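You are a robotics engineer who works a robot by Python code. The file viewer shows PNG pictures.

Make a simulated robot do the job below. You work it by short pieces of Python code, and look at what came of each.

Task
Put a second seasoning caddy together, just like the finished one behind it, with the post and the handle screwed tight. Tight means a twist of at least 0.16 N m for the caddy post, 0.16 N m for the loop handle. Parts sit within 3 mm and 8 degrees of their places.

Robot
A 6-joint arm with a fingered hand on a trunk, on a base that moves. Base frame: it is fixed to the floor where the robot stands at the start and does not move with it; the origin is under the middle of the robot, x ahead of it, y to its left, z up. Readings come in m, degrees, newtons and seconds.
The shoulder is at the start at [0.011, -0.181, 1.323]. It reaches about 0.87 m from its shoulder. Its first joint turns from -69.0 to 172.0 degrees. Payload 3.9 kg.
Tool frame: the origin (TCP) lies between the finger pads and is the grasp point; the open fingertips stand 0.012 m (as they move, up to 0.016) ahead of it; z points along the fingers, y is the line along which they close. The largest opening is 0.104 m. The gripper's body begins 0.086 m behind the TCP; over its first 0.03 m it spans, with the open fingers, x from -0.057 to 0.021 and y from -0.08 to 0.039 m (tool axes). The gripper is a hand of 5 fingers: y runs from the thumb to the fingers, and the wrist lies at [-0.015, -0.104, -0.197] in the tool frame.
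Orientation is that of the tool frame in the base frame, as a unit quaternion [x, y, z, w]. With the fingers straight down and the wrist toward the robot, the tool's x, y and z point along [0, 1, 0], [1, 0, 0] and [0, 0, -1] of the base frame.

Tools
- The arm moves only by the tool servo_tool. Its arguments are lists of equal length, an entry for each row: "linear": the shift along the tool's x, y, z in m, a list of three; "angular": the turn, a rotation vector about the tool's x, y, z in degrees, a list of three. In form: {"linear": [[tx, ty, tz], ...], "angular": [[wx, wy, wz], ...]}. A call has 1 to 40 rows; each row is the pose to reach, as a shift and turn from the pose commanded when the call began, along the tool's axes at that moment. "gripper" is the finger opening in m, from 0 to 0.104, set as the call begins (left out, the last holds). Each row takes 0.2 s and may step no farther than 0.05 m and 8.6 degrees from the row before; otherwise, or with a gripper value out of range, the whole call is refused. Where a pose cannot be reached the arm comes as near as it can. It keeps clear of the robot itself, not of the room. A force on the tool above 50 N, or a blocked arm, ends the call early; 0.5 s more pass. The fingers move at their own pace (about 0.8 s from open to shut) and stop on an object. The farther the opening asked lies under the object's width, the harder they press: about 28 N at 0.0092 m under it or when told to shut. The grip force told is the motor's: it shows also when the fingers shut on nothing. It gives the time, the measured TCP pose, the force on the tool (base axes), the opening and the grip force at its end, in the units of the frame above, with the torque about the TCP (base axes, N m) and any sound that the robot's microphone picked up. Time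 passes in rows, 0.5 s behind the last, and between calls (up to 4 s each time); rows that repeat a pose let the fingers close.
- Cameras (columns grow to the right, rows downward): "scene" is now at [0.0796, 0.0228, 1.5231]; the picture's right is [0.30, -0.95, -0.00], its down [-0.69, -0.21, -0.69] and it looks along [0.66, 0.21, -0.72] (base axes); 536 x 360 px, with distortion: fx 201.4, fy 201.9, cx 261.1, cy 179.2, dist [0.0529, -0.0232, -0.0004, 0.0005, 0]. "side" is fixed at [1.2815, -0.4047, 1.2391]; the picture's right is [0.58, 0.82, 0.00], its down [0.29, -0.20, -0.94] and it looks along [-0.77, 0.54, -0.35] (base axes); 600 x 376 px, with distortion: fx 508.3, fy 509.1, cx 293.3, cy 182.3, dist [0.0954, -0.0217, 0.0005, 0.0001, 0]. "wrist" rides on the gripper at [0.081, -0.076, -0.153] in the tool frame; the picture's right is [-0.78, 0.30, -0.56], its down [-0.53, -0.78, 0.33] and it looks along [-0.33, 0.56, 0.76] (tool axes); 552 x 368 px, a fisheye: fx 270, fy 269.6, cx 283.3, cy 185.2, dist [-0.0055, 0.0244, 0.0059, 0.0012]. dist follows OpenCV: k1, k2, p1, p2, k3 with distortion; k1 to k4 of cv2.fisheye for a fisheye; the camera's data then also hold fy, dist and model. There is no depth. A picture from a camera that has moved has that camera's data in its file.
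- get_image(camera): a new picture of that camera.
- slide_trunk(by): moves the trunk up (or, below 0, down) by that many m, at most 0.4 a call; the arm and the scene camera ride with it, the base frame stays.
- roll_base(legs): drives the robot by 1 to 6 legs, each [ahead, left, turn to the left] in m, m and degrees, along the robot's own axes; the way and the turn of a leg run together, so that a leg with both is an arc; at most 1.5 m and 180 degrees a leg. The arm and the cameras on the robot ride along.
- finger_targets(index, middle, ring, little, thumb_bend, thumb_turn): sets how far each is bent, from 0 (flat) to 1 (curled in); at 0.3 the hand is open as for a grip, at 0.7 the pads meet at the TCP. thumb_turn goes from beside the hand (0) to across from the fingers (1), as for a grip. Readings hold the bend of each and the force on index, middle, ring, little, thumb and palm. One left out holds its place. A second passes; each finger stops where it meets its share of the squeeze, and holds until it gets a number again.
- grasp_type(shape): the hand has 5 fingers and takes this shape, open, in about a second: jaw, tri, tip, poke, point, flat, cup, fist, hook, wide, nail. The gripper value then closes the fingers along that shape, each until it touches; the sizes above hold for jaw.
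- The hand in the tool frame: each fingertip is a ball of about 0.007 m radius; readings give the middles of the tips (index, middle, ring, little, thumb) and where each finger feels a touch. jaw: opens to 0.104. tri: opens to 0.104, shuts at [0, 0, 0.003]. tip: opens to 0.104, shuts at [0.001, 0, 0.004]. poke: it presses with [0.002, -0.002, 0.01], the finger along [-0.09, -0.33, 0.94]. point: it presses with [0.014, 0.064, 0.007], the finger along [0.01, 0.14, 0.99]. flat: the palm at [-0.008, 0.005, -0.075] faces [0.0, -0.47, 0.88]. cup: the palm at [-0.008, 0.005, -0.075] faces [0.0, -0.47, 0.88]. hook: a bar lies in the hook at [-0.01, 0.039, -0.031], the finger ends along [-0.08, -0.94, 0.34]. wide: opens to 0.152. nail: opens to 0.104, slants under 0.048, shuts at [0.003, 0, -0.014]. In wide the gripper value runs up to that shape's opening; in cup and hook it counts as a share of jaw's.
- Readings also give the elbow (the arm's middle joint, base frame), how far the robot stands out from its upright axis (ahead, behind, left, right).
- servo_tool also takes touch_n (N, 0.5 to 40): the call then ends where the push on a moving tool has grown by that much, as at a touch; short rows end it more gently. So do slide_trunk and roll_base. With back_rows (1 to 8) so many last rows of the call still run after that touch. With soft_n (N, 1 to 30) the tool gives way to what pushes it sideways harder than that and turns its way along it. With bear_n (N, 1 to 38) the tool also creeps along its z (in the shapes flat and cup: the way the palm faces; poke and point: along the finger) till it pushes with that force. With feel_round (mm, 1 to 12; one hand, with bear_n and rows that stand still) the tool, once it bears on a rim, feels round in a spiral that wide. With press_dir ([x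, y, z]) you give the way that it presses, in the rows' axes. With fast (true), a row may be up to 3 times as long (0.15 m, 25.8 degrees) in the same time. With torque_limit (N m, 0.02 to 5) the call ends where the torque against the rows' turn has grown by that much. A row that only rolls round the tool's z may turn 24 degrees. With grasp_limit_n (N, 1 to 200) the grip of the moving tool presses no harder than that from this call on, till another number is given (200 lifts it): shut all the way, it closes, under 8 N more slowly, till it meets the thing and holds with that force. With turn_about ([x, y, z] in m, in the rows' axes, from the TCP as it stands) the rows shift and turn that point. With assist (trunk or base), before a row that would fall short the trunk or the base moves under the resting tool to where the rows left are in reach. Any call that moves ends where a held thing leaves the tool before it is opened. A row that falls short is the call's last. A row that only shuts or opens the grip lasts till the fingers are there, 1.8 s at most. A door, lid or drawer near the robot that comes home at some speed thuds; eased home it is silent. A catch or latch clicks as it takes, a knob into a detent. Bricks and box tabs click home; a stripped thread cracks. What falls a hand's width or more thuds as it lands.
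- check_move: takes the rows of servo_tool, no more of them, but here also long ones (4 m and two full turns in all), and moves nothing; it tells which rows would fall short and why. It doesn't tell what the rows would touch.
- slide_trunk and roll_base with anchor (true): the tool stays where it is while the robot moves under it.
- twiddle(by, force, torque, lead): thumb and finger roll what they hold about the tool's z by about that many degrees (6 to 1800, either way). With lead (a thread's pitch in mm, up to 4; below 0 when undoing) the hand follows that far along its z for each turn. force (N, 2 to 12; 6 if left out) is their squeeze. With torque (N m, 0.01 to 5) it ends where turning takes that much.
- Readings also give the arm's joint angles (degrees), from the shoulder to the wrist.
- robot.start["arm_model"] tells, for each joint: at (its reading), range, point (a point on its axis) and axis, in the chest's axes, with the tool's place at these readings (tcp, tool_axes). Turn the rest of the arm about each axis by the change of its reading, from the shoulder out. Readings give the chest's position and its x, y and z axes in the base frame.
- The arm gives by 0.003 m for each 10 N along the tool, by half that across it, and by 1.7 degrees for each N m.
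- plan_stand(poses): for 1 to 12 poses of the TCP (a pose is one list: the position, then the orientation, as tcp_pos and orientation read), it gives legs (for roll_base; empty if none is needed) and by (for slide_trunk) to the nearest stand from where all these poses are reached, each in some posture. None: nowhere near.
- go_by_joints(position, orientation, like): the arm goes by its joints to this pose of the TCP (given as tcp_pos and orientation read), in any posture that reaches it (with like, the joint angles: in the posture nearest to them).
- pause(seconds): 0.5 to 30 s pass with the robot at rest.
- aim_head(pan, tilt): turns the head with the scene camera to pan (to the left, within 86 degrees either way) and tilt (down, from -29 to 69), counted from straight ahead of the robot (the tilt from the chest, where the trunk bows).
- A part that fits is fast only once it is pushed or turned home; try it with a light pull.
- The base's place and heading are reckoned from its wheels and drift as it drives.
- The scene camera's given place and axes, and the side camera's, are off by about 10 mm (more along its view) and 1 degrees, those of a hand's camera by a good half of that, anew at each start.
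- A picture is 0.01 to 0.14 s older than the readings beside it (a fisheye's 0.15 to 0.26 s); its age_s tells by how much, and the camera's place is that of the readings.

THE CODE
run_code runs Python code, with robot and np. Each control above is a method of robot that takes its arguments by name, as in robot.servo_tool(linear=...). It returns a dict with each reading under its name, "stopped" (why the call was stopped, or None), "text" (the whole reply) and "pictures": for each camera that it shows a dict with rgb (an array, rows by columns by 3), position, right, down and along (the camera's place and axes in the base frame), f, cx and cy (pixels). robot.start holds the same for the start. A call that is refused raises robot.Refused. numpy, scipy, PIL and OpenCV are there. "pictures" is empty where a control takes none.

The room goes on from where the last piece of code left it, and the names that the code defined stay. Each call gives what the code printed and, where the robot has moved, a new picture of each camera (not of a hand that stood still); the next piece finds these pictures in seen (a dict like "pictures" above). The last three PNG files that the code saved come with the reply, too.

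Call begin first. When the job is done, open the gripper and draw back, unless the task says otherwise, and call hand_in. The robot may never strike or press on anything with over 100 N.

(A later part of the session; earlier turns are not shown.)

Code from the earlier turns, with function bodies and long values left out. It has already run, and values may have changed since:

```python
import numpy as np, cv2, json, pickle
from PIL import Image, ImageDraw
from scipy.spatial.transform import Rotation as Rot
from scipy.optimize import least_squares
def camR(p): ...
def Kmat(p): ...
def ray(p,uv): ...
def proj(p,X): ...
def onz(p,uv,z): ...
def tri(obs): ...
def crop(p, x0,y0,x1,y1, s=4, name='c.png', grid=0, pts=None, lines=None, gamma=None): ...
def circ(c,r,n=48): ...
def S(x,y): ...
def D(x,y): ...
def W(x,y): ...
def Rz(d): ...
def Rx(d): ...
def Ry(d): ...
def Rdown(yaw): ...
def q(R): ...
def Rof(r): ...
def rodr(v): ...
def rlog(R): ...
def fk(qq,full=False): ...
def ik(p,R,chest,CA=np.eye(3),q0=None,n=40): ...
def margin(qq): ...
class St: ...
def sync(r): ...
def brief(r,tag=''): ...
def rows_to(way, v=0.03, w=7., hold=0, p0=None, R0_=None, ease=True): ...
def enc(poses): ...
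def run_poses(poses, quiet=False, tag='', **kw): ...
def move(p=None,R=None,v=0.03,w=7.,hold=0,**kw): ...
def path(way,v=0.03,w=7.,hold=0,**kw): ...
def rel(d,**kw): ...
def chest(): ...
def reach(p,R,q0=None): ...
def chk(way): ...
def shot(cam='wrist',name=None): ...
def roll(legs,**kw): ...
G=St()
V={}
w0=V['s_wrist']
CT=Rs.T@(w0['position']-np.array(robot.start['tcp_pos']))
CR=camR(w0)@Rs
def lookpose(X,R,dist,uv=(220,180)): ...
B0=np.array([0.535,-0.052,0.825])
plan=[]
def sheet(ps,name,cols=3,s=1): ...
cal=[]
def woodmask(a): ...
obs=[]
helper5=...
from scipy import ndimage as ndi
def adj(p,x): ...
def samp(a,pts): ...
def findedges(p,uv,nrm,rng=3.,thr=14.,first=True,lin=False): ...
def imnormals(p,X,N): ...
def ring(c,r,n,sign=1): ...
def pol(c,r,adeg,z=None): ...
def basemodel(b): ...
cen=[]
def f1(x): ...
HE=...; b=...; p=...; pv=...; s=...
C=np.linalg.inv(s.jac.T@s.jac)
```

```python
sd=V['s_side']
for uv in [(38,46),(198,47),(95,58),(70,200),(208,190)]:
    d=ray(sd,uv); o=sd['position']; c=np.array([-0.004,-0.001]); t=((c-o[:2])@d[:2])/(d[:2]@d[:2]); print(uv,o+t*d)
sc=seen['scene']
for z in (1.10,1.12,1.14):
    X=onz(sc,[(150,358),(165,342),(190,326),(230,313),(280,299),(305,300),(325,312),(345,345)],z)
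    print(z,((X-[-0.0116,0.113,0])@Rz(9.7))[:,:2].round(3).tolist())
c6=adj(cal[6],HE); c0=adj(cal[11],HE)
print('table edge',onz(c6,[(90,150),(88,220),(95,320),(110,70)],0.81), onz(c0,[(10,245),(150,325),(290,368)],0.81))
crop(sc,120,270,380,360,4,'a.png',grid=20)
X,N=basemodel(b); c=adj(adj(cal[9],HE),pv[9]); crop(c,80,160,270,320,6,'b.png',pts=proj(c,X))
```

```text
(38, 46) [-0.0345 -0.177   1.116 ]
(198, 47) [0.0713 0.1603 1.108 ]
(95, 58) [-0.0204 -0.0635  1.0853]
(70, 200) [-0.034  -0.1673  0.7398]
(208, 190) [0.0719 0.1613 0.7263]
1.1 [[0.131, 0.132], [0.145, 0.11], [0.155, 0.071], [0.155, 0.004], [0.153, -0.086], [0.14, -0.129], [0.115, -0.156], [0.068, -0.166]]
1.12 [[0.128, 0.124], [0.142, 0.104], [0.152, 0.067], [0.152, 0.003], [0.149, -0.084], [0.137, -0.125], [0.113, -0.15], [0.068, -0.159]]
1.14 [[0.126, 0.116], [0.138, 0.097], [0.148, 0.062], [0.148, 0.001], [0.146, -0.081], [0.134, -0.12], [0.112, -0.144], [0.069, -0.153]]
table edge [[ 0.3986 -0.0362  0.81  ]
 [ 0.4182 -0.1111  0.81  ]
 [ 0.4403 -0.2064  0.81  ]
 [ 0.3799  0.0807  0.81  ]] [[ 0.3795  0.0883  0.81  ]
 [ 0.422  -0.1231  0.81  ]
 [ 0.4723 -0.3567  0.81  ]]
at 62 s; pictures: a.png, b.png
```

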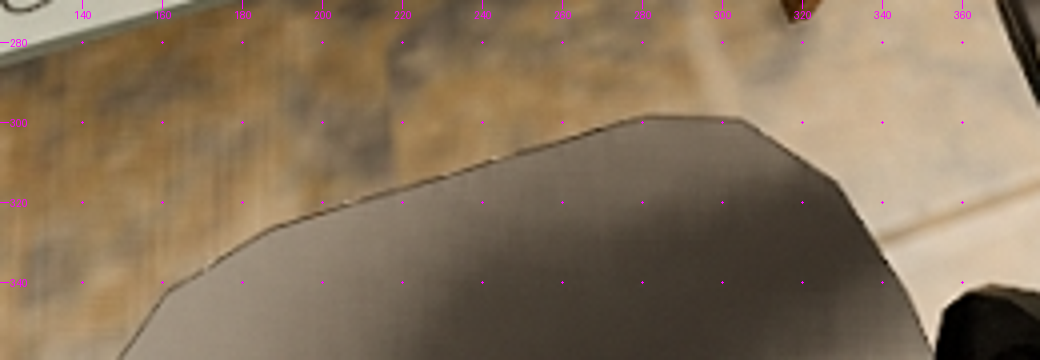

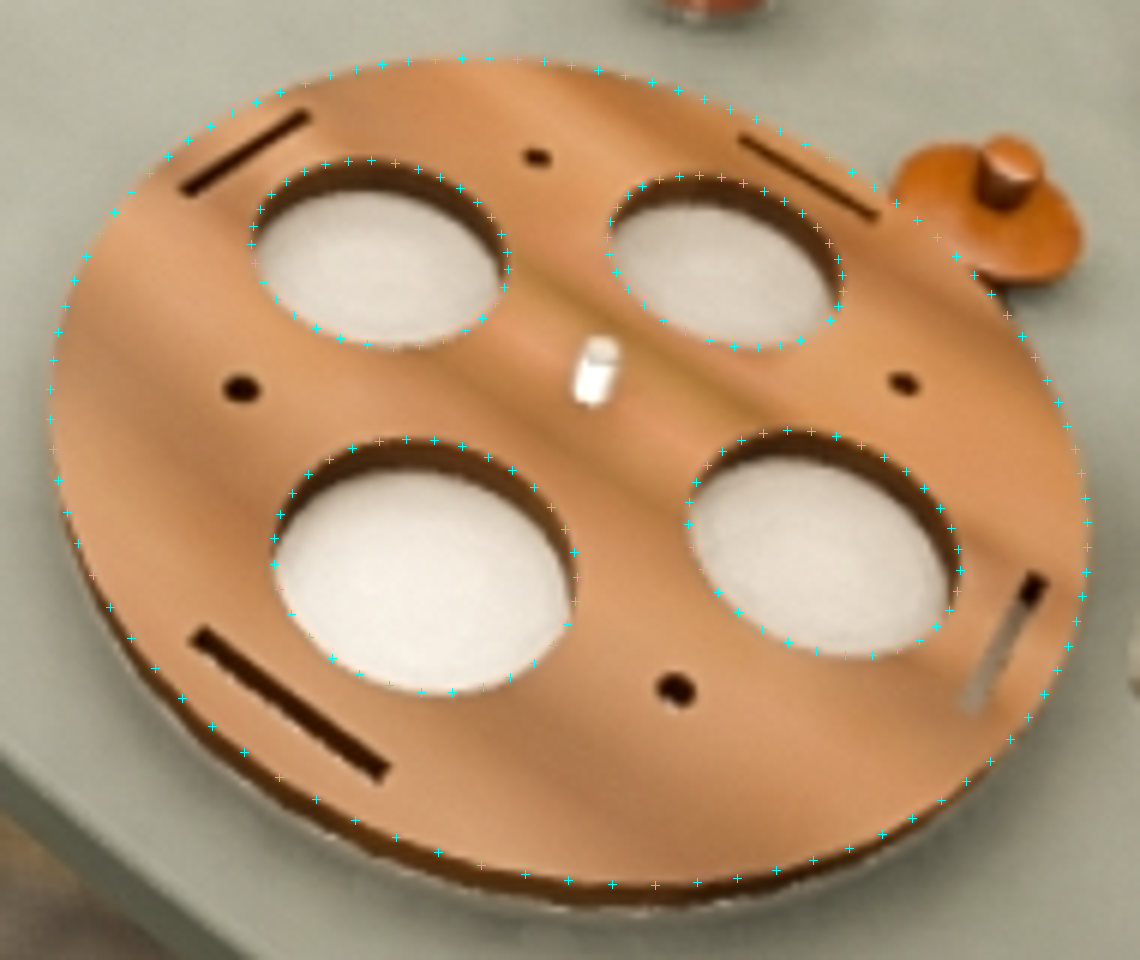

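```python
def tipsW(r):
    return np.array(r['tcp_pos'])+np.array(r['fingertips'])@Rof(r).T
def camW(p): return adj(p,HE)
Rd=Rdown(20)
pt=pol(b[:3],0.086,b[3]+225)
for name,xy,z0 in (('base',pt[:2],0.8217),('table',(0.48,-0.2),0.81)):
    move([xy[0],xy[1],0.88],Rd,gripper=0.012,hold=3,quiet=True); cal.append(shot('wrist'))
    move([xy[0],xy[1],z0+0.011+0.01],Rd,hold=3); cal.append(shot('wrist'))
    r=rel([0,0,-0.022],v=0.001,touch_n=2.0); print(r['text'])
    r=robot.pause(seconds=1); brief(r); print(name,'tips',tipsW(r)[[0,4]],'surface',tipsW(r)[[0,4],2].min()-0.007)
    cal.append(shot('wrist'))
    rel([0,0,0.05],quiet=True)
sheet(cal[-6:],'a.png')
```

```text
t65 p [ 0.4859 -0.1143  0.8444] yaw20.0 z [ 0.01   0.003 -1.   ] F [-0.8, -0.3, 0.0] M [-0.02, -0.01, 0.0] w 0.012 gf 0.1 ff [0.0, 0.0, 0.1, 0.0, 0.0, 0.0]   | mean force: [-0.2, -0.02, -0.14] | joints allow a turn about the tool's z of: [150.0, -110.0]
!! err 0.0119 0.6
 t68 p [ 0.487  -0.1138  0.8323] yaw20.1 z [ 0.009  0.006 -1.   ] F [-0.7, -0.4, 1.8] M [0.0, 0.02, -0.02] w 0.0123 gf 0.2 ff [0.5, 0.0, 0.0, 0.0, 1.2, 0.0] STOP:stopped in row 14: the force on the tool changed by as much as was asked; the commanded pose now lies on the row's line, as far along as the tool got  | touch: [[0.002, 0.014, 0.0121], None, None, None, [0.0028, -0.0167, 0.0118]] | joints allow a turn about the tool's z of: [160.0, -120.0] | stopped in row 14: the force on the tool changed by as much as was asked; the commanded pose now lies on the row's line, as far along as the tool got
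clock: 68.4
tcp_pos: [0.487, -0.1138, 0.8323]
orientation: [0.573, 0.82, 0.005, 0.002]
contact_force: [-0.7, -0.4, 1.8]
moment: [0.0, 0.02, -0.02]
gripper_width: 0.0123
grip_force: 0.2
shape: tip
bend: [0.65, 0.93, 0.95, 0.96, 0.65, 1.0]
finger forces: [0.5, 0.0, 0.0, 0.0, 1.2, 0.0]
fingertips: [[0.0009, 0.0134, 0.0045], [-0.0092, -0.004, -0.0468], [-0.0254, -0.0072, -0.0554], [-0.0359, -0.0082, -0.0624], [0.0, -0.0144, 0.0032]]
touch: [[0.002, 0.014, 0.0121], -, -, -, [0.0028, -0.0167, 0.0118]]
joint angles: [0.3, 17.7, 0.0, 101.0, 22.7, -63.4, -7.8]
elbow: [0.0797, -0.1618, 1.0071]
joints allow a turn about the tool's z of: [160.0, -120.0]
trunk travel left (down, up): [-0.425, 0.032]
robot x, y, heading: [-0.0116, 0.113, 9.7]
stands out: [0.495, 0.292, 0.285, 0.375]
chest position: [-0.0365, 0.1008, 1.3221]
chest axes: [[0.9855, 0.1695, -0.0035], [-0.1695, 0.9855, 0.0026], [0.0039, -0.002, 1.0]]
head pan, tilt: [-14.9, 48.1]
stopped in row 14: the force on the tool changed by as much as was asked; the commanded pose now lies on the row's line, as far along as the tool got
 t69 p [ 0.4868 -0.1139  0.8323] yaw20.0 z [ 0.009  0.006 -1.   ] F [0.6, 0.0, -0.1] M [-0.01, -0.02, -0.01] w 0.013 gf 0.1 ff [0.5, 0.0, 0.0, 0.0, 0.0, 0.0]   | mean force: [-0.43, -0.02, 2.1] | touch: [[0.0022, 0.0146, 0.0118], None, None, None, None]
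base tips [[ 0.4991 -0.1084  0.8279]
 [ 0.4733 -0.1188  0.8289]] surface 0.8209430544309537
 t74 p [ 0.4804 -0.2008  0.8314] yaw20.1 z [-0.002 -0.003 -1.   ] F [0.9, -0.3, -0.7] M [0.01, 0.03, 0.02] w 0.0132 gf 0.2 ff [0.0, 0.0, 0.1, 0.1, 0.0, 0.1]   | mean force: [0.12, -0.04, -0.05] | joints allow a turn about the tool's z of: [190.0, -140.0]
!! err 0.0039 0.3
 t78 p [ 0.4799 -0.2018  0.8125] yaw20.1 z [-0.001 -0.004 -1.   ] F [1.2, -0.3, 1.8] M [-0.02, 0.01, 0.0] w 0.0133 gf 0.0 ff [1.3, 0.0, 0.1, 0.0, 0.1, 0.0] STOP:stopped in row 22: the force on the tool changed by as much as was asked; the commanded pose now lies on the row's line, as far along as the tool got  | touch: [[0.0033, 0.0153, 0.0122], None, None, None, None] | joints allow a turn about the tool's z of: [190.0, -110.0] | stopped in row 22: the force on the tool changed by as much as was asked; the commanded pose now lies on the row's line, as far along as the tool got
clock: 78.5
tcp_pos: [0.4799, -0.2018, 0.8125]
orientation: [0.573, 0.82, -0.002, 0.001]
contact_force: [1.2, -0.3, 1.8]
moment: [-0.02, 0.01, 0.0]
gripper_width: 0.0133
grip_force: 0.0
shape: tip
bend: [0.65, 0.93, 0.95, 0.96, 0.65, 1.0]
finger forces: [1.3, 0.0, 0.1, 0.0, 0.1, 0.0]
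fingertips: [[0.0009, 0.0134, 0.0045], [-0.0092, -0.004, -0.0468], [-0.0254, -0.0072, -0.0554], [-0.0359, -0.0082, -0.0624], [0.0, -0.0144, 0.0032]]
touch: [[0.0033, 0.0153, 0.0122], -, -, -, -]
joint angles: [-3.3, 31.6, 0.0, 94.9, 37.0, -54.2, -9.6]
elbow: [0.0727, -0.2363, 1.0383]
joints allow a turn about the tool's z of: [190.0, -110.0]
trunk travel left (down, up): [-0.425, 0.032]
robot x, y, heading: [-0.0115, 0.113, 9.7]
stands out: [0.475, 0.292, 0.285, 0.459]
chest position: [-0.037, 0.0988, 1.3218]
chest axes: [[0.9855, 0.1695, -0.0035], [-0.1695, 0.9855, 0.0032], [0.004, -0.0026, 1.0]]
head pan, tilt: [-14.9, 48.1]
stopped in row 22: the force on the tool changed by as much as was asked; the commanded pose now lies on the row's line, as far along as the tool got
 t80 p [ 0.4798 -0.2019  0.8125] yaw20.1 z [-0.001 -0.004 -1.   ] F [0.5, 0.2, 1.5] M [0.01, -0.04, 0.03] w 0.0133 gf 0.1 ff [1.6, 0.0, 0.1, 0.0, 0.0, 0.1]   | mean force: [0.26, -0.1, 1.56] | touch: [[0.0024, 0.0156, 0.0119], None, None, None, None]
table tips [[ 0.492  -0.1972  0.8082]
 [ 0.4663 -0.2069  0.8093]] surface 0.8011713222494689
at 80 s; pictures: scene, wrist, side, a.png
```

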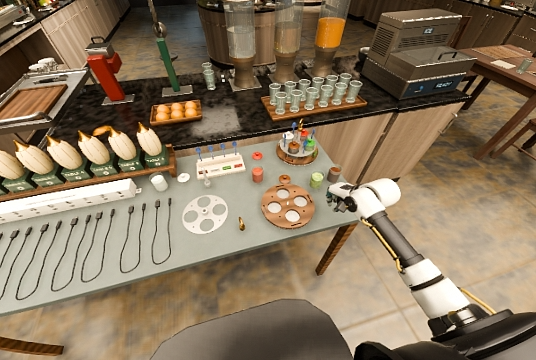

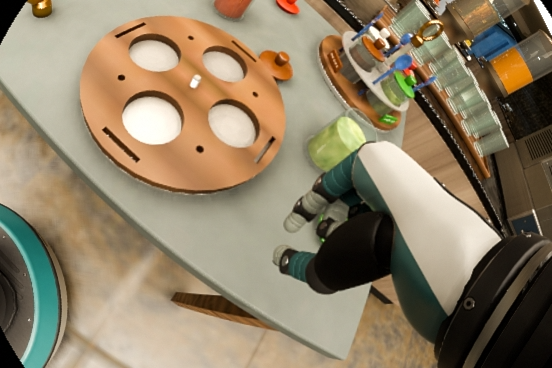

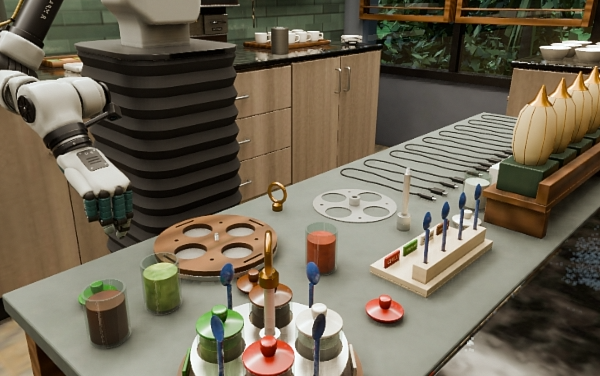

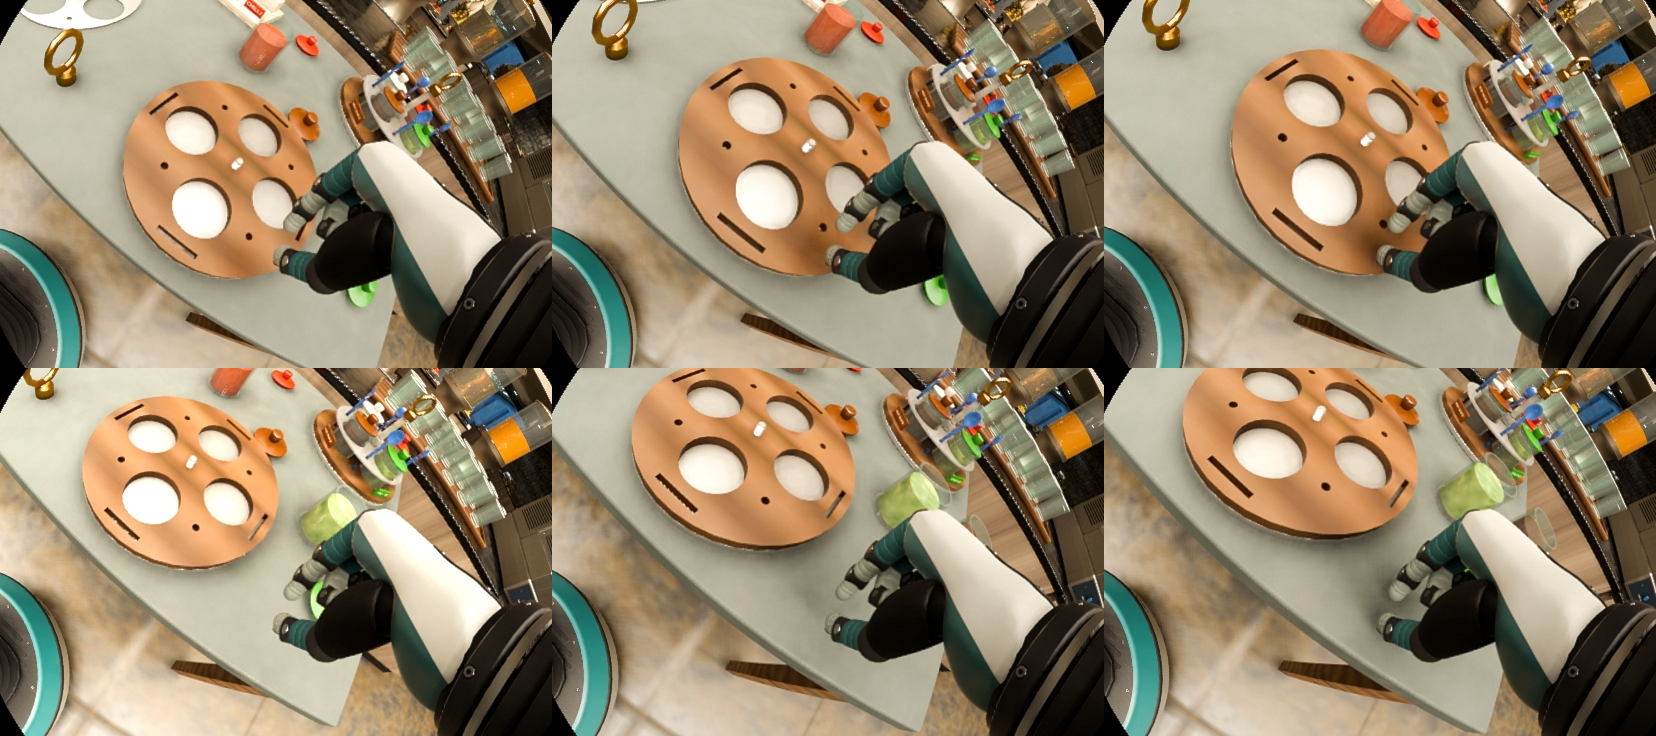

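```python
from matplotlib.path import Path
HAND=Path([(262,262),(280,205),(325,145),(380,135),(552,230),(552,368),(420,368),(300,305)])
def facecheck(p,uv,n):
    c=samp(p['rgb'].astype(float),uv-n*2.5); return (c[:,0]-c[:,2]>45)&(c[:,0]>110)
pv=np.vstack([pv,np.zeros((len(cal)-len(pv),6))])
def BA(cal,HE,b,pv,its=3):
  for it in range(its):
    data=[]
    X,N=basemodel(b)
    for i,p in enumerate(cal):
        c=adj(adj(p,HE),pv[i]); uv,n=imnormals(c,X,N); off,ok=findedges(p,uv,n,rng=3 if it==0 else 1.5)
        ok&=~HAND.contains_points(uv)&facecheck(p,uv+n*off[:,None],n)
        data.append((ok,(uv+n*off[:,None])[ok],n[ok]))
    def f2(x):
        X,_=basemodel(x[6:13]); out=[]
        for i,p in enumerate(cal):
            ok,e,n=data[i]; c=adj(adj(p,x[:6]),x[13+6*i:19+6*i])
            rr=((proj(c,X[ok])-e)*n).sum(1)/0.3
            out.append(np.sign(rr)*np.sqrt(np.log1p(rr**2))*0.8)
            out.append(x[13+6*i:19+6*i]/[.1,.1,.1,.7,.7,.7])
        out.append(x[3:6]/6); out.append([(x[8]-0.8205)/0.0005])
        return np.concatenate(out)
    s=least_squares(f2,np.r_[HE,b,pv.ravel()],x_scale=[1]*6+[.001]*3+[1,.001,.001,.001]+[1]*pv.size,max_nfev=20)
    HE=s.x[:6]; b=s.x[6:13]; pv=s.x[13:].reshape(-1,6); print(HE,b,np.std(s.fun))
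  C=np.linalg.inv(s.jac.T@s.jac); print(np.sqrt(np.diag(C))[:13])
  return HE,b,pv
HE,b,pv=BA(cal,HE,b,pv); print(pv)
for i,p in enumerate(cal):
    c=adj(adj(p,HE),pv[i]); c1=adj(p,HE)
    print(i,(p['R'].T@(c['position']-p['tcp'])*1000).round(1),(p['R'].T@(c1['position']-p['tcp'])*1000).round(1),np.degrees(rlog((camR(c)@p['R'])@CR.T)).round(2),np.degrees(rlog((camR(c1)@p['R'])@CR.T)).round(2))
p=shot('wrist'); c=camW(p); T=tipsW(G.last)
crop(p,250,180,350,290,10,'a.png',pts=proj(c,T[[0,4]]),lines=[proj(c,t+0.007*(np.cos(np.linspace(0,6.3,30))[:,None]*c['right']+np.sin(np.linspace(0,6.3,30))[:,None]*c['down'])) for t in T[[0,4]]])
```

```text
Traceback (most recent call last):
  File "code14", line 2, in <module>
    from matplotlib.path import Path
ModuleNotFoundError: No module named 'matplotlib'
at 80 s; pictures: none, as the robot has not moved
```

```python
HANDM=cv2.fillPoly(np.zeros((368,552),np.uint8),[np.array([(262,262),(280,205),(325,145),(380,135),(552,230),(552,368),(420,368),(300,305)])],1)
def inhand(uv):
    u=np.clip(uv[:,0].round().astype(int),0,551); v=np.clip(uv[:,1].round().astype(int),0,367); return HANDM[v,u]>0
def facecheck(p,uv,n):
    c=samp(p['rgb'].astype(float),uv-n*2.5); return (c[:,0]-c[:,2]>45)&(c[:,0]>110)
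pv=np.vstack([pv,np.zeros((len(cal)-len(pv),6))])
def BA(cal,HE,b,pv,its=3):
  for it in range(its):
    data=[]
    X,N=basemodel(b)
    for i,p in enumerate(cal):
        c=adj(adj(p,HE),pv[i]); uv,n=imnormals(c,X,N); off,ok=findedges(p,uv,n,rng=3 if it==0 else 1.5)
        ok&=~inhand(uv)&facecheck(p,uv+n*off[:,None],n)
        data.append((ok,(uv+n*off[:,None])[ok],n[ok]))
    def f2(x):
        X,_=basemodel(x[6:13]); out=[]
        for i,p in enumerate(cal):
            ok,e,n=data[i]; c=adj(adj(p,x[:6]),x[13+6*i:19+6*i])
            rr=((proj(c,X[ok])-e)*n).sum(1)/0.3
            out.append(np.sign(rr)*np.sqrt(np.log1p(rr**2))*0.8)
            out.append(x[13+6*i:19+6*i]/[.1,.1,.1,.7,.7,.7])
        out.append(x[3:6]/6); out.append([(x[8]-0.8205)/0.0005])
        return np.concatenate(out)
    s=least_squares(f2,np.r_[HE,b,pv.ravel()],x_scale=[1]*6+[.001]*3+[1,.001,.001,.001]+[1]*pv.size,max_nfev=20)
    HE=s.x[:6]; b=s.x[6:13]; pv=s.x[13:].reshape(-1,6); print(HE,b,np.std(s.fun))
  C=np.linalg.inv(s.jac.T@s.jac); print(np.sqrt(np.diag(C))[:13])
  return HE,b,pv
HE,b,pv=BA(cal,HE,b,pv); print(pv)
for i,p in enumerate(cal):
    c=adj(adj(p,HE),pv[i]); c1=adj(p,HE)
    print(i,(p['R'].T@(c['position']-p['tcp'])*1000).round(1),(p['R'].T@(c1['position']-p['tcp'])*1000).round(1),np.degrees(rlog((camR(c)@p['R'])@CR.T)).round(2),np.degrees(rlog((camR(c1)@p['R'])@CR.T)).round(2))
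p=shot('wrist'); c=camW(p); T=tipsW(G.last)
crop(p,250,180,350,290,10,'a.png',pts=proj(c,T[[0,4]]),lines=[proj(c,t+0.007*(np.cos(np.linspace(0,6.3,30))[:,None]*c['right']+np.sin(np.linspace(0,6.3,30))[:,None]*c['down'])) for t in T[[0,4]]])
```

```text
[ 0.1183  0.0655  0.4278 -5.1396 -3.485  -7.2443] [ 0.5336 -0.0442  0.8206 11.1212  0.0558  0.0277  0.1075] 0.5194880696206481
[ 0.1264  0.0608  0.4319 -5.1362 -3.4401 -7.1725] [ 0.5336 -0.0442  0.8206 11.1166  0.0558  0.0277  0.1075] 0.5099990187257837
[ 0.1255  0.0615  0.4326 -5.1398 -3.4447 -7.1724] [ 0.5336 -0.0442  0.8206 11.1157  0.0558  0.0277  0.1075] 0.509941038155095
[0.092  0.0687 0.1208 0.5473 0.4833 0.8208 0.0004 0.0004 0.0005 0.1588 0.0001 0.0001 0.0003]
[[-0.0283 -0.0525 -0.022  -0.7629  0.2307  0.4476]
 [-0.0162 -0.039   0.0258 -0.4242 -0.3487  0.4564]
 [-0.0088  0.0312 -0.0208  0.056  -0.2942  0.4725]
 [ 0.1434 -0.0669  0.1943  0.2688 -1.1449 -1.5202]
 [-0.0733 -0.0347 -0.0499 -0.1043  0.2293  0.9527]
 [ 0.0275 -0.005   0.0263  0.1484 -0.7624 -0.0149]
 [-0.0244  0.0448 -0.0358  0.2588  0.3735  0.0402]
 [-0.0137  0.034   0.0093  0.304  -0.2179 -0.1664]
 [ 0.1007  0.0429  0.0305  0.2851 -1.1267 -0.4887]
 [-0.0703  0.0263 -0.0359 -0.2451  0.745   0.1752]
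 [-0.1174 -0.0349 -0.0195 -0.2851  0.3875  0.3625]
 [-0.1087  0.0791 -0.0539  0.3501  0.7697  0.9644]
 [-0.0159  0.0268 -0.0166  0.2331  0.0698 -0.1634]
 [ 0.0176 -0.0573 -0.0191 -0.5433 -0.1221 -0.8533]
 [ 0.0092 -0.0159 -0.0526  0.2463  0.7869 -0.5542]
 [ 0.0467  0.0268  0.0313  0.3759  0.0468 -0.4355]
 [ 0.0706 -0.0006 -0.0005 -0.3526  0.2609  0.5269]
 [ 0.0613 -0.0052  0.009   0.1208  0.0702 -0.2993]]
0 [  89.4  -78.9 -156.5] [  89.1  -78.7 -157.4] [-0.15 -0.02 -0.45] [-0.18 -0.07 -0.48]
1 [  88.4  -80.4 -156.4] [  88.   -80.8 -156.9] [-0.05  0.12 -0.57] [-0.07  0.08 -0.55]
2 [  89.9  -79.7 -157.6] [  89.9  -80.2 -157.8] [-0.19  0.01 -0.43] [-0.2   0.05 -0.46]
3 [  90.2  -79.6 -159.3] [  89.3  -79.8 -157.6] [-0.39  0.14 -0.53] [-0.25  0.07 -0.34]
4 [  89.3  -79.5 -156.4] [  89.6  -79.8 -157.2] [-0.03  0.04 -0.44] [-0.1   0.   -0.49]
5 [  90.   -81.3 -156.3] [  89.7  -81.9 -155.9] [-0.19 -0.2  -0.45] [-0.16 -0.21 -0.42]
6 [  90.2  -78.4 -156.9] [  90.6  -78.2 -157. ] [-0.1   0.07 -0.44] [-0.13  0.11 -0.48]
7 [  91.2  -79.4 -155.3] [  91.3  -79.6 -154.9] [-0.08  0.05 -0.35] [-0.09  0.09 -0.34]
8 [  90.8  -79.4 -157.2] [  90.3  -80.1 -156.3] [-0.24 -0.07 -0.54] [-0.13 -0.03 -0.51]
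9 [  90.1  -79.7 -157.4] [  90.3  -79.1 -157.9] [-0.1   0.03 -0.37] [-0.17  0.06 -0.41]
10 [  90.3  -80.5 -156.8] [  90.4  -80.4 -157.3] [-0.21 -0.03 -0.52] [-0.32 -0.07 -0.54]
11 [  89.3  -78.9 -155.8] [  90.3  -78.9 -156.6] [ 0.07 -0.09 -0.43] [-0.04 -0.01 -0.48]
12 [  90.8  -79.7 -155.7] [  91.   -79.6 -155.5] [-0.13  0.05 -0.35] [-0.14  0.08 -0.36]
13 [  89.3  -79.5 -157.6] [  88.6  -79.  -157.3] [-0.17  0.2  -0.39] [-0.15  0.14 -0.41]
14 [  90.1  -80.2 -157.2] [  90.6  -79.3 -156.9] [-0.    0.02 -0.36] [ 0.01  0.   -0.41]
15 [  91.2  -79.8 -157. ] [  91.4  -79.7 -156.5] [-0.21 -0.01 -0.47] [-0.16  0.02 -0.44]
16 [  90.3  -80.2 -156.9] [  90.3  -80.2 -157.6] [-0.17 -0.   -0.39] [-0.1  -0.   -0.39]
17 [  89.9  -79.8 -157.1] [  89.9  -79.6 -156.8] [-0.2   0.06 -0.49] [-0.14  0.05 -0.48]
at 80 s; pictures: a.png
```

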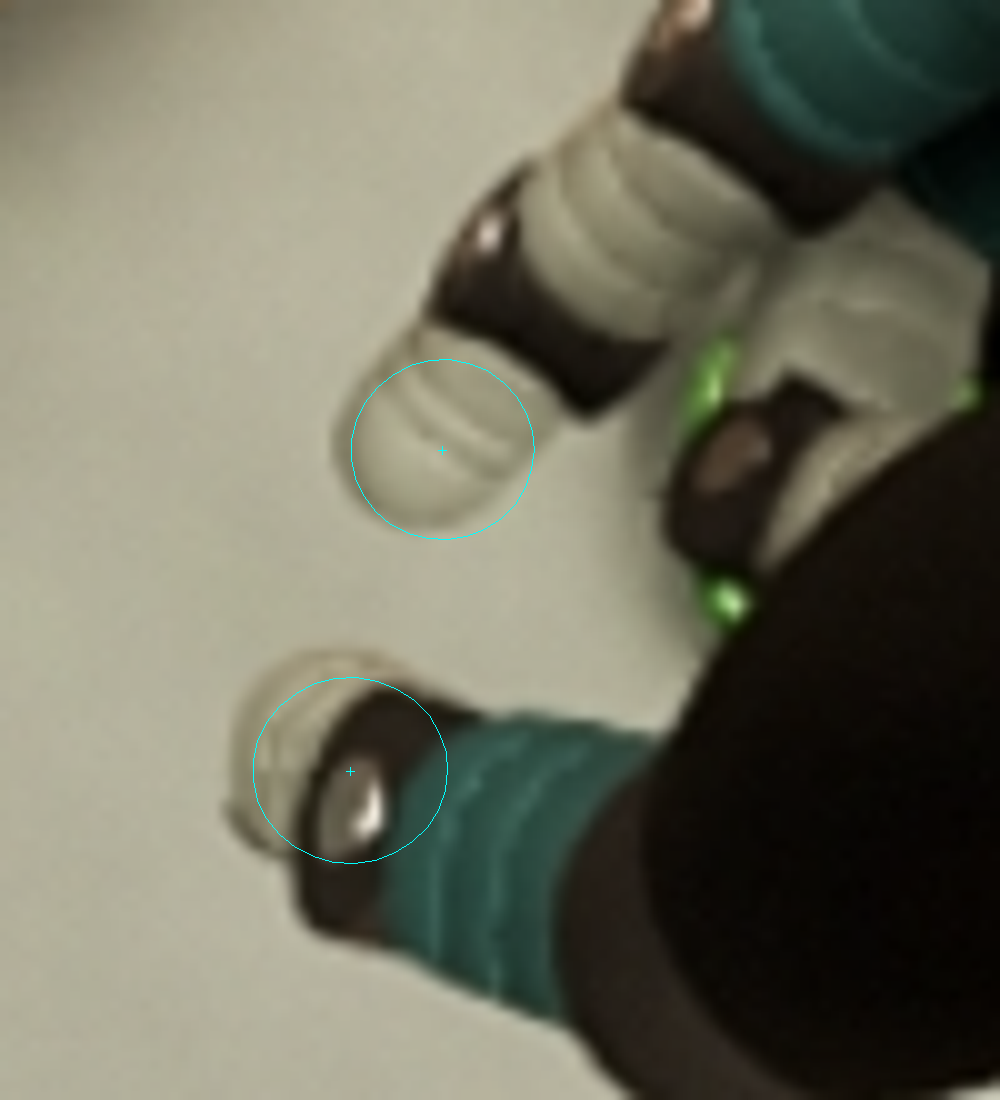

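```python
cs=[adj(adj(p,HE),pv[i]) for i,p in enumerate(cal)]
CTc=np.mean([p['R'].T@(c['position']-p['tcp']) for p,c in zip(cal,cs)],0)
CRc=Rot.from_matrix([camR(c)@p['R'] for p,c in zip(cal,cs)]).mean().as_matrix()
print(CTc,CRc)
def camAt(p,pos,R):
    o=dict(p); o['position']=pos+R@CTc; o['right'],o['down'],o['along']=CRc@R.T; return o
def camT(p): return camAt(p,np.zeros(3),np.eye(3))
def cam(p):
    a=adj(p,HE); c=camAt(p,p['tcp'],p['R']); o=dict(p)
    o['position']=0.5*(a['position']+c['position'])
    o['right'],o['down'],o['along']=Rot.from_matrix([camR(a),camR(c)]).mean().as_matrix(); return o
def toolof(c):
    R=camR(c).T@CRc; return c['position']-R@CTc, R
def lookpose(X,R,dist,uv=(220,180)):
    d=ray(camT(w0),uv); return np.array(X)-R@(CTc+dist*d)
BM=b.copy(); ZT=0.8008; ZB=0.8206
pickle.dump(dict(HE=HE,CTc=CTc,CRc=CRc,BM=BM),open('cal.pkl','wb'))
path([([0.48,-0.2,0.98],Rdown(15)),([0.47,-0.17,1.08],Rdown(10))])
r=roll([[0.13,0,0]])
M0=np.array([0.866,-0.143,0.87])
plan=[]
for (yaw,tx,ty,dist,uv) in [(10,0,0,0.36,(200,180)),(10,0,-20,0.33,(200,180)),(-20,0,0,0.33,(200,180)),(-20,-25,0,0.30,(200,180)),(-40,-25,10,0.30,(200,180)),(10,-30,15,0.28,(200,180)),(40,-25,10,0.28,(200,180)),(60,0,0,0.32,(180,180)),(0,-40,25,0.26,(180,200))]:
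    R=Rdown(yaw)@Rx(tx)@Ry(ty); p=lookpose(M0,R,dist,uv); print(yaw,tx,ty,p,p+R@CT,round(np.linalg.norm((p-M0)[:2]),3),reach(p,R)); plan.append((p,R))
```

```text
[ 0.09   -0.0797 -0.1569] [[-0.7795  0.2899 -0.5553]
 [-0.53   -0.7777  0.338 ]
 [-0.3339  0.5578  0.7599]]
 t83 p [ 0.4706 -0.1665  1.0775] yaw10.0 z [ 0.002 -0.001 -1.   ] F [-0.5, -0.6, -0.3] M [0.02, 0.02, 0.01] w 0.0132 gf 0.0 ff [0.0, 0.0, 0.1, 0.1, 0.1, 0.0]   | joints allow a turn about the tool's z of: [40.0, -90.0]
roll t84 p [ 0.608  -0.1428  1.0778] yaw9.9 z [-0.01   0.001 -1.   ] F [0.1, 0.1, -0.5] M [-0.02, 0.03, 0.0] w 0.0132 gf 0.1 ff [0.0, 0.0, 0.0, 0.0, 0.0, 0.0]  
  base [0.1239, 0.1309, 9.6] q [3.2, 58.9, 0.0, 131.3, 45.9, -82.2, 34.5]
10 0 0 [ 0.7933 -0.2212  1.0321] [ 0.7027 -0.1544  1.1855] 0.107 (array([ 41.,  31.,   0.,  73.,  32., -79.,  -9.]), np.float64(0.0), np.float64(36.0))
10 0 -20 [ 0.7985 -0.1713  1.0201] [ 0.6996 -0.0577  1.1364] 0.073 (array([ 38.,  16.,   0.,  78.,   1., -77., -12.]), np.float64(0.0), np.float64(38.0))
-20 0 0 [ 0.7761 -0.1811  1.0055] [ 0.7311 -0.0779  1.1589] 0.098 (array([ 34.,  20.,   0.,  81.,   3., -82.,  24.]), np.float64(0.0), np.float64(33.0))
-20 -25 0 [ 0.7501 -0.1739  0.9444] [ 0.651  -0.0511  1.0506] 0.12 (array([ 11.,  16.,   0.,  90., -20., -48.,  41.]), np.float64(0.0), np.float64(39.0))
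-40 -25 10 [ 0.7394 -0.1498  0.9321] [ 0.6666 -0.0186  1.049 ] 0.127 (array([ 11.,   8.,   0.,  86., -38., -52.,  65.]), np.float64(0.0), np.float64(31.0))
10 -30 15 [ 0.806  -0.2463  0.9063] [ 0.6497 -0.2342  1.0141] 0.119 (array([ 30.,  39.,   0.,  49.,  94., -41., -56.]), np.float64(0.0), np.float64(47.0))
40 -25 10 [ 0.8617 -0.2574  0.9199] [ 0.7199 -0.3064  1.0368] 0.114 (array([ 59.,  34.,   0.,  16.,  83., -76., -82.]), np.float64(132.1), np.float64(14.0))
60 0 0 [ 0.9137 -0.235   1.003 ] [ 0.8042 -0.2614  1.1564] 0.104 (array([ 79.,  25.,   0.,   9.,  38., -81., -87.]), np.float64(134.4), np.float64(7.0))
0 -40 25 [ 0.8258 -0.2494  0.8935] [ 0.6549 -0.2403  0.9766] 0.114 (array([ 51.,  37.,   0.,   5., 124., -52., -96.]), np.float64(23.9), np.float64(3.0))
at 84 s; pictures: scene, wrist, side
```

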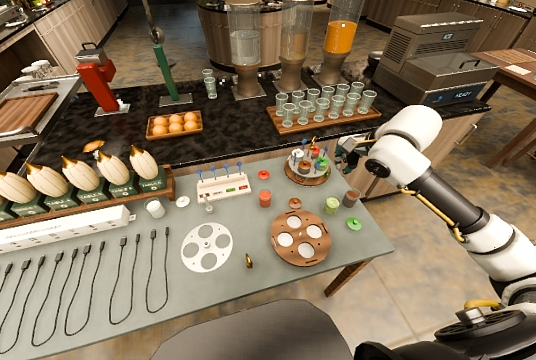

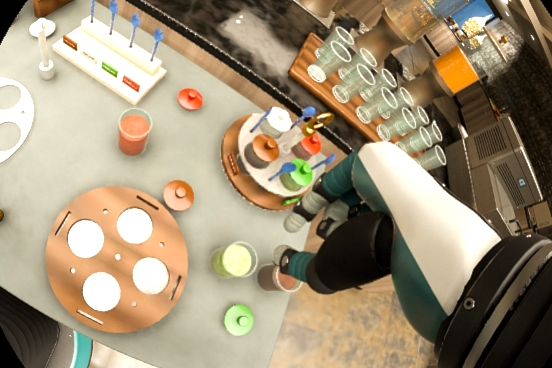

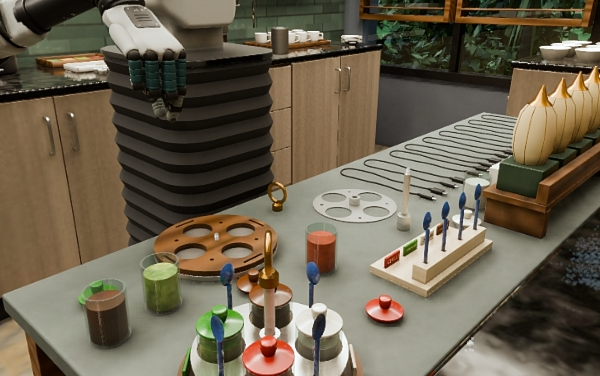

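```python
plan=[]
for (yaw,tx,ty,dist,uv) in [(10,0,0,0.37,(180,180)),(10,0,-20,0.36,(180,180)),(-25,0,0,0.36,(170,150)),(-25,-25,0,0.33,(190,160)),(-40,-30,10,0.32,(200,170)),(0,-35,15,0.32,(190,180)),(15,-25,10,0.31,(170,180))]:
    R=Rdown(yaw)@Rx(tx)@Ry(ty); p=lookpose(M0,R,dist,uv); print(yaw,tx,ty,p,p+R@CT,round(np.linalg.norm((p-M0)[:2]),3),reach(p,R)); plan.append((p,R))
mv=[]
for i,(p,R) in enumerate(plan):
    if np.linalg.norm((p-M0)[:2])<0.15 and p[2]<1.035: print('skip',i); continue
    if i>=3: p=p+[0,0,max(0,0.94-p[2])]
    r=move(p,R,hold=3,quiet=True); mv.append(shot('wrist','m%d'%i))
    if r['stopped']: brief(r); break
sheet(mv,'a.png')
```

```text
10 0 0 [ 0.8052 -0.2419  1.0483] [ 0.7146 -0.1751  1.2016] 0.116 (array([ 46.,  32.,   0.,  67.,  33., -79., -13.]), np.float64(0.0), np.float64(36.0))
10 0 -20 [ 0.7984 -0.1791  1.0587] [ 0.6996 -0.0655  1.175 ] 0.077 (array([ 41.,  18.,   0.,  81.,   2., -82., -13.]), np.float64(0.0), np.float64(33.0))
-25 0 0 [ 0.7295 -0.2111  1.0265] [ 0.6936 -0.1044  1.1799] 0.153 (array([ 27.,  27.,   0.,  94.,   7., -89.,  31.]), np.float64(0.0), np.float64(26.0))
-25 -25 0 [ 0.7095 -0.1692  0.9522] [ 0.6215 -0.0382  1.0584] 0.159 (array([  5.,  14.,   0.,  98., -26., -54.,  46.]), np.float64(0.0), np.float64(37.0))
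-40 -30 10 [ 0.7143 -0.138   0.9255] [ 0.634  -0.0006  1.0297] 0.152 (array([  5.,   6.,   0.,  89., -49., -48.,  71.]), np.float64(0.1), np.float64(29.0))
0 -35 15 [ 0.7551 -0.2513  0.9213] [ 0.5945 -0.2122  1.0154] 0.155 (array([  5.,  43.,   0.,  80.,  78., -17., -23.]), np.float64(0.0), np.float64(64.0))
15 -25 10 [ 0.8122 -0.2791  0.9481] [ 0.6629 -0.2635  1.065 ] 0.146 (array([ 37.,  41.,   0.,  48.,  83., -49., -50.]), np.float64(0.0), np.float64(46.0))
skip 6
at 97 s; pictures: scene, wrist, side, a.png
```

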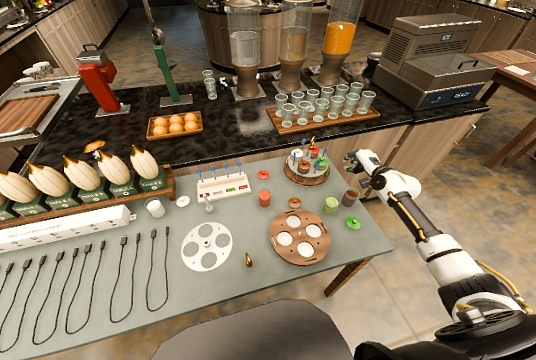

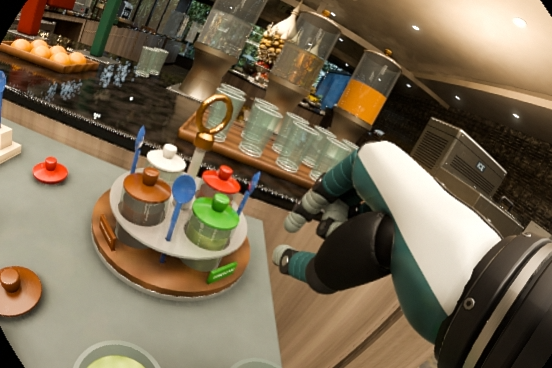

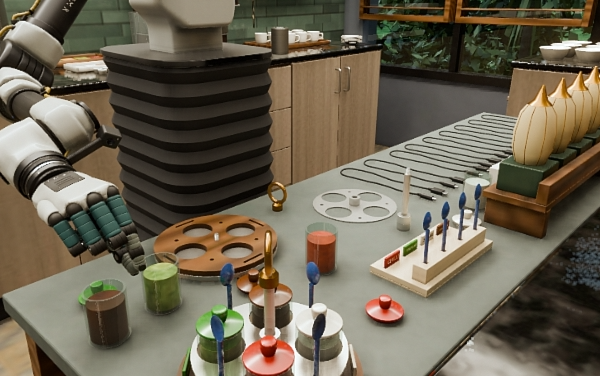

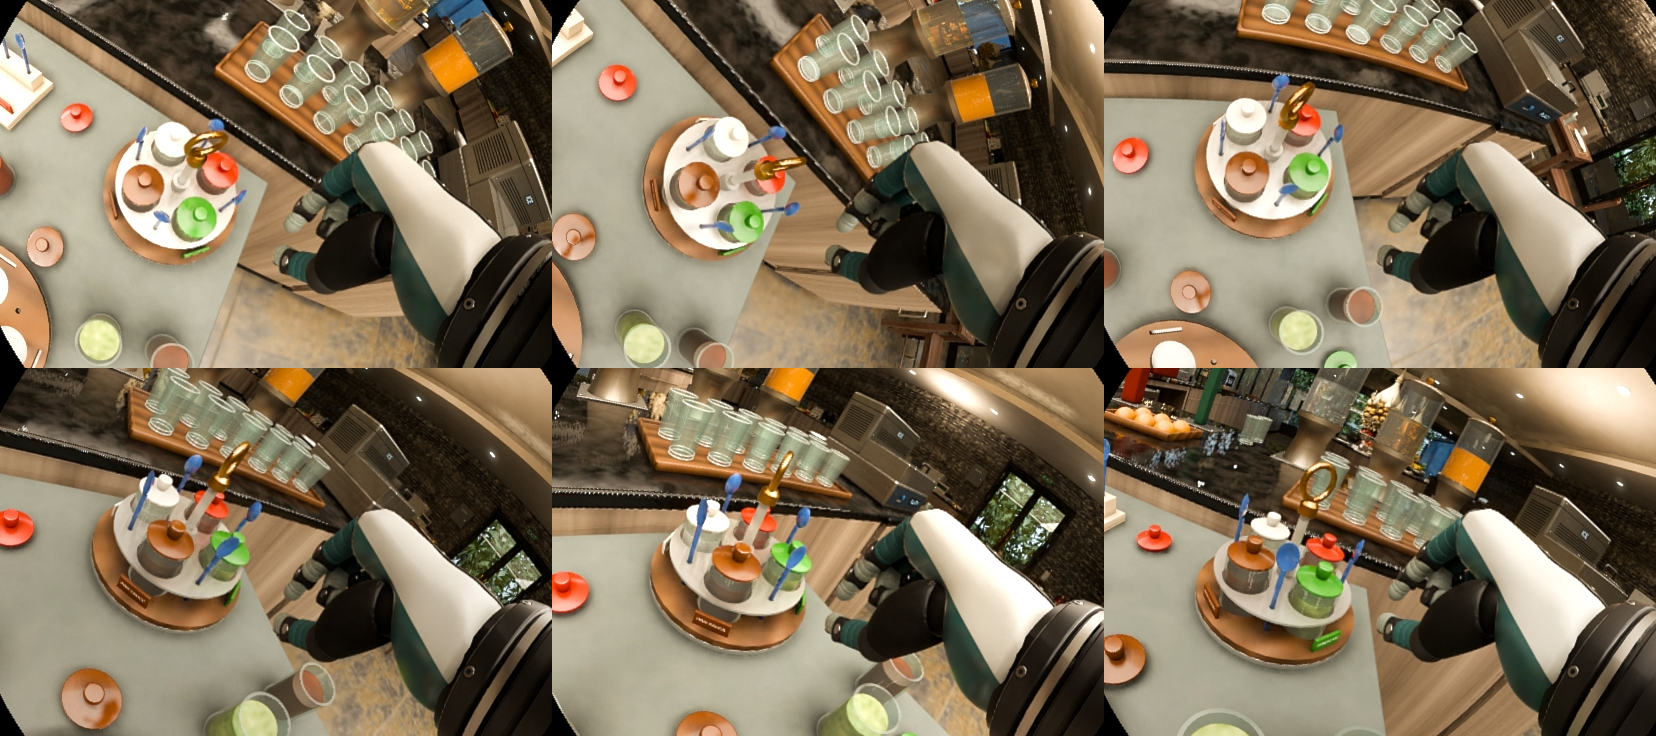

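```python
crop(V['m5'],80,85,280,310,6,'a.png',grid=20)
crop(V['m4'],85,70,280,295,6,'b.png',grid=20)
crop(V['m0'],95,105,260,275,7,'c.png',grid=20)
```

```text
at 97 s; pictures: a.png, b.png, c.png
```

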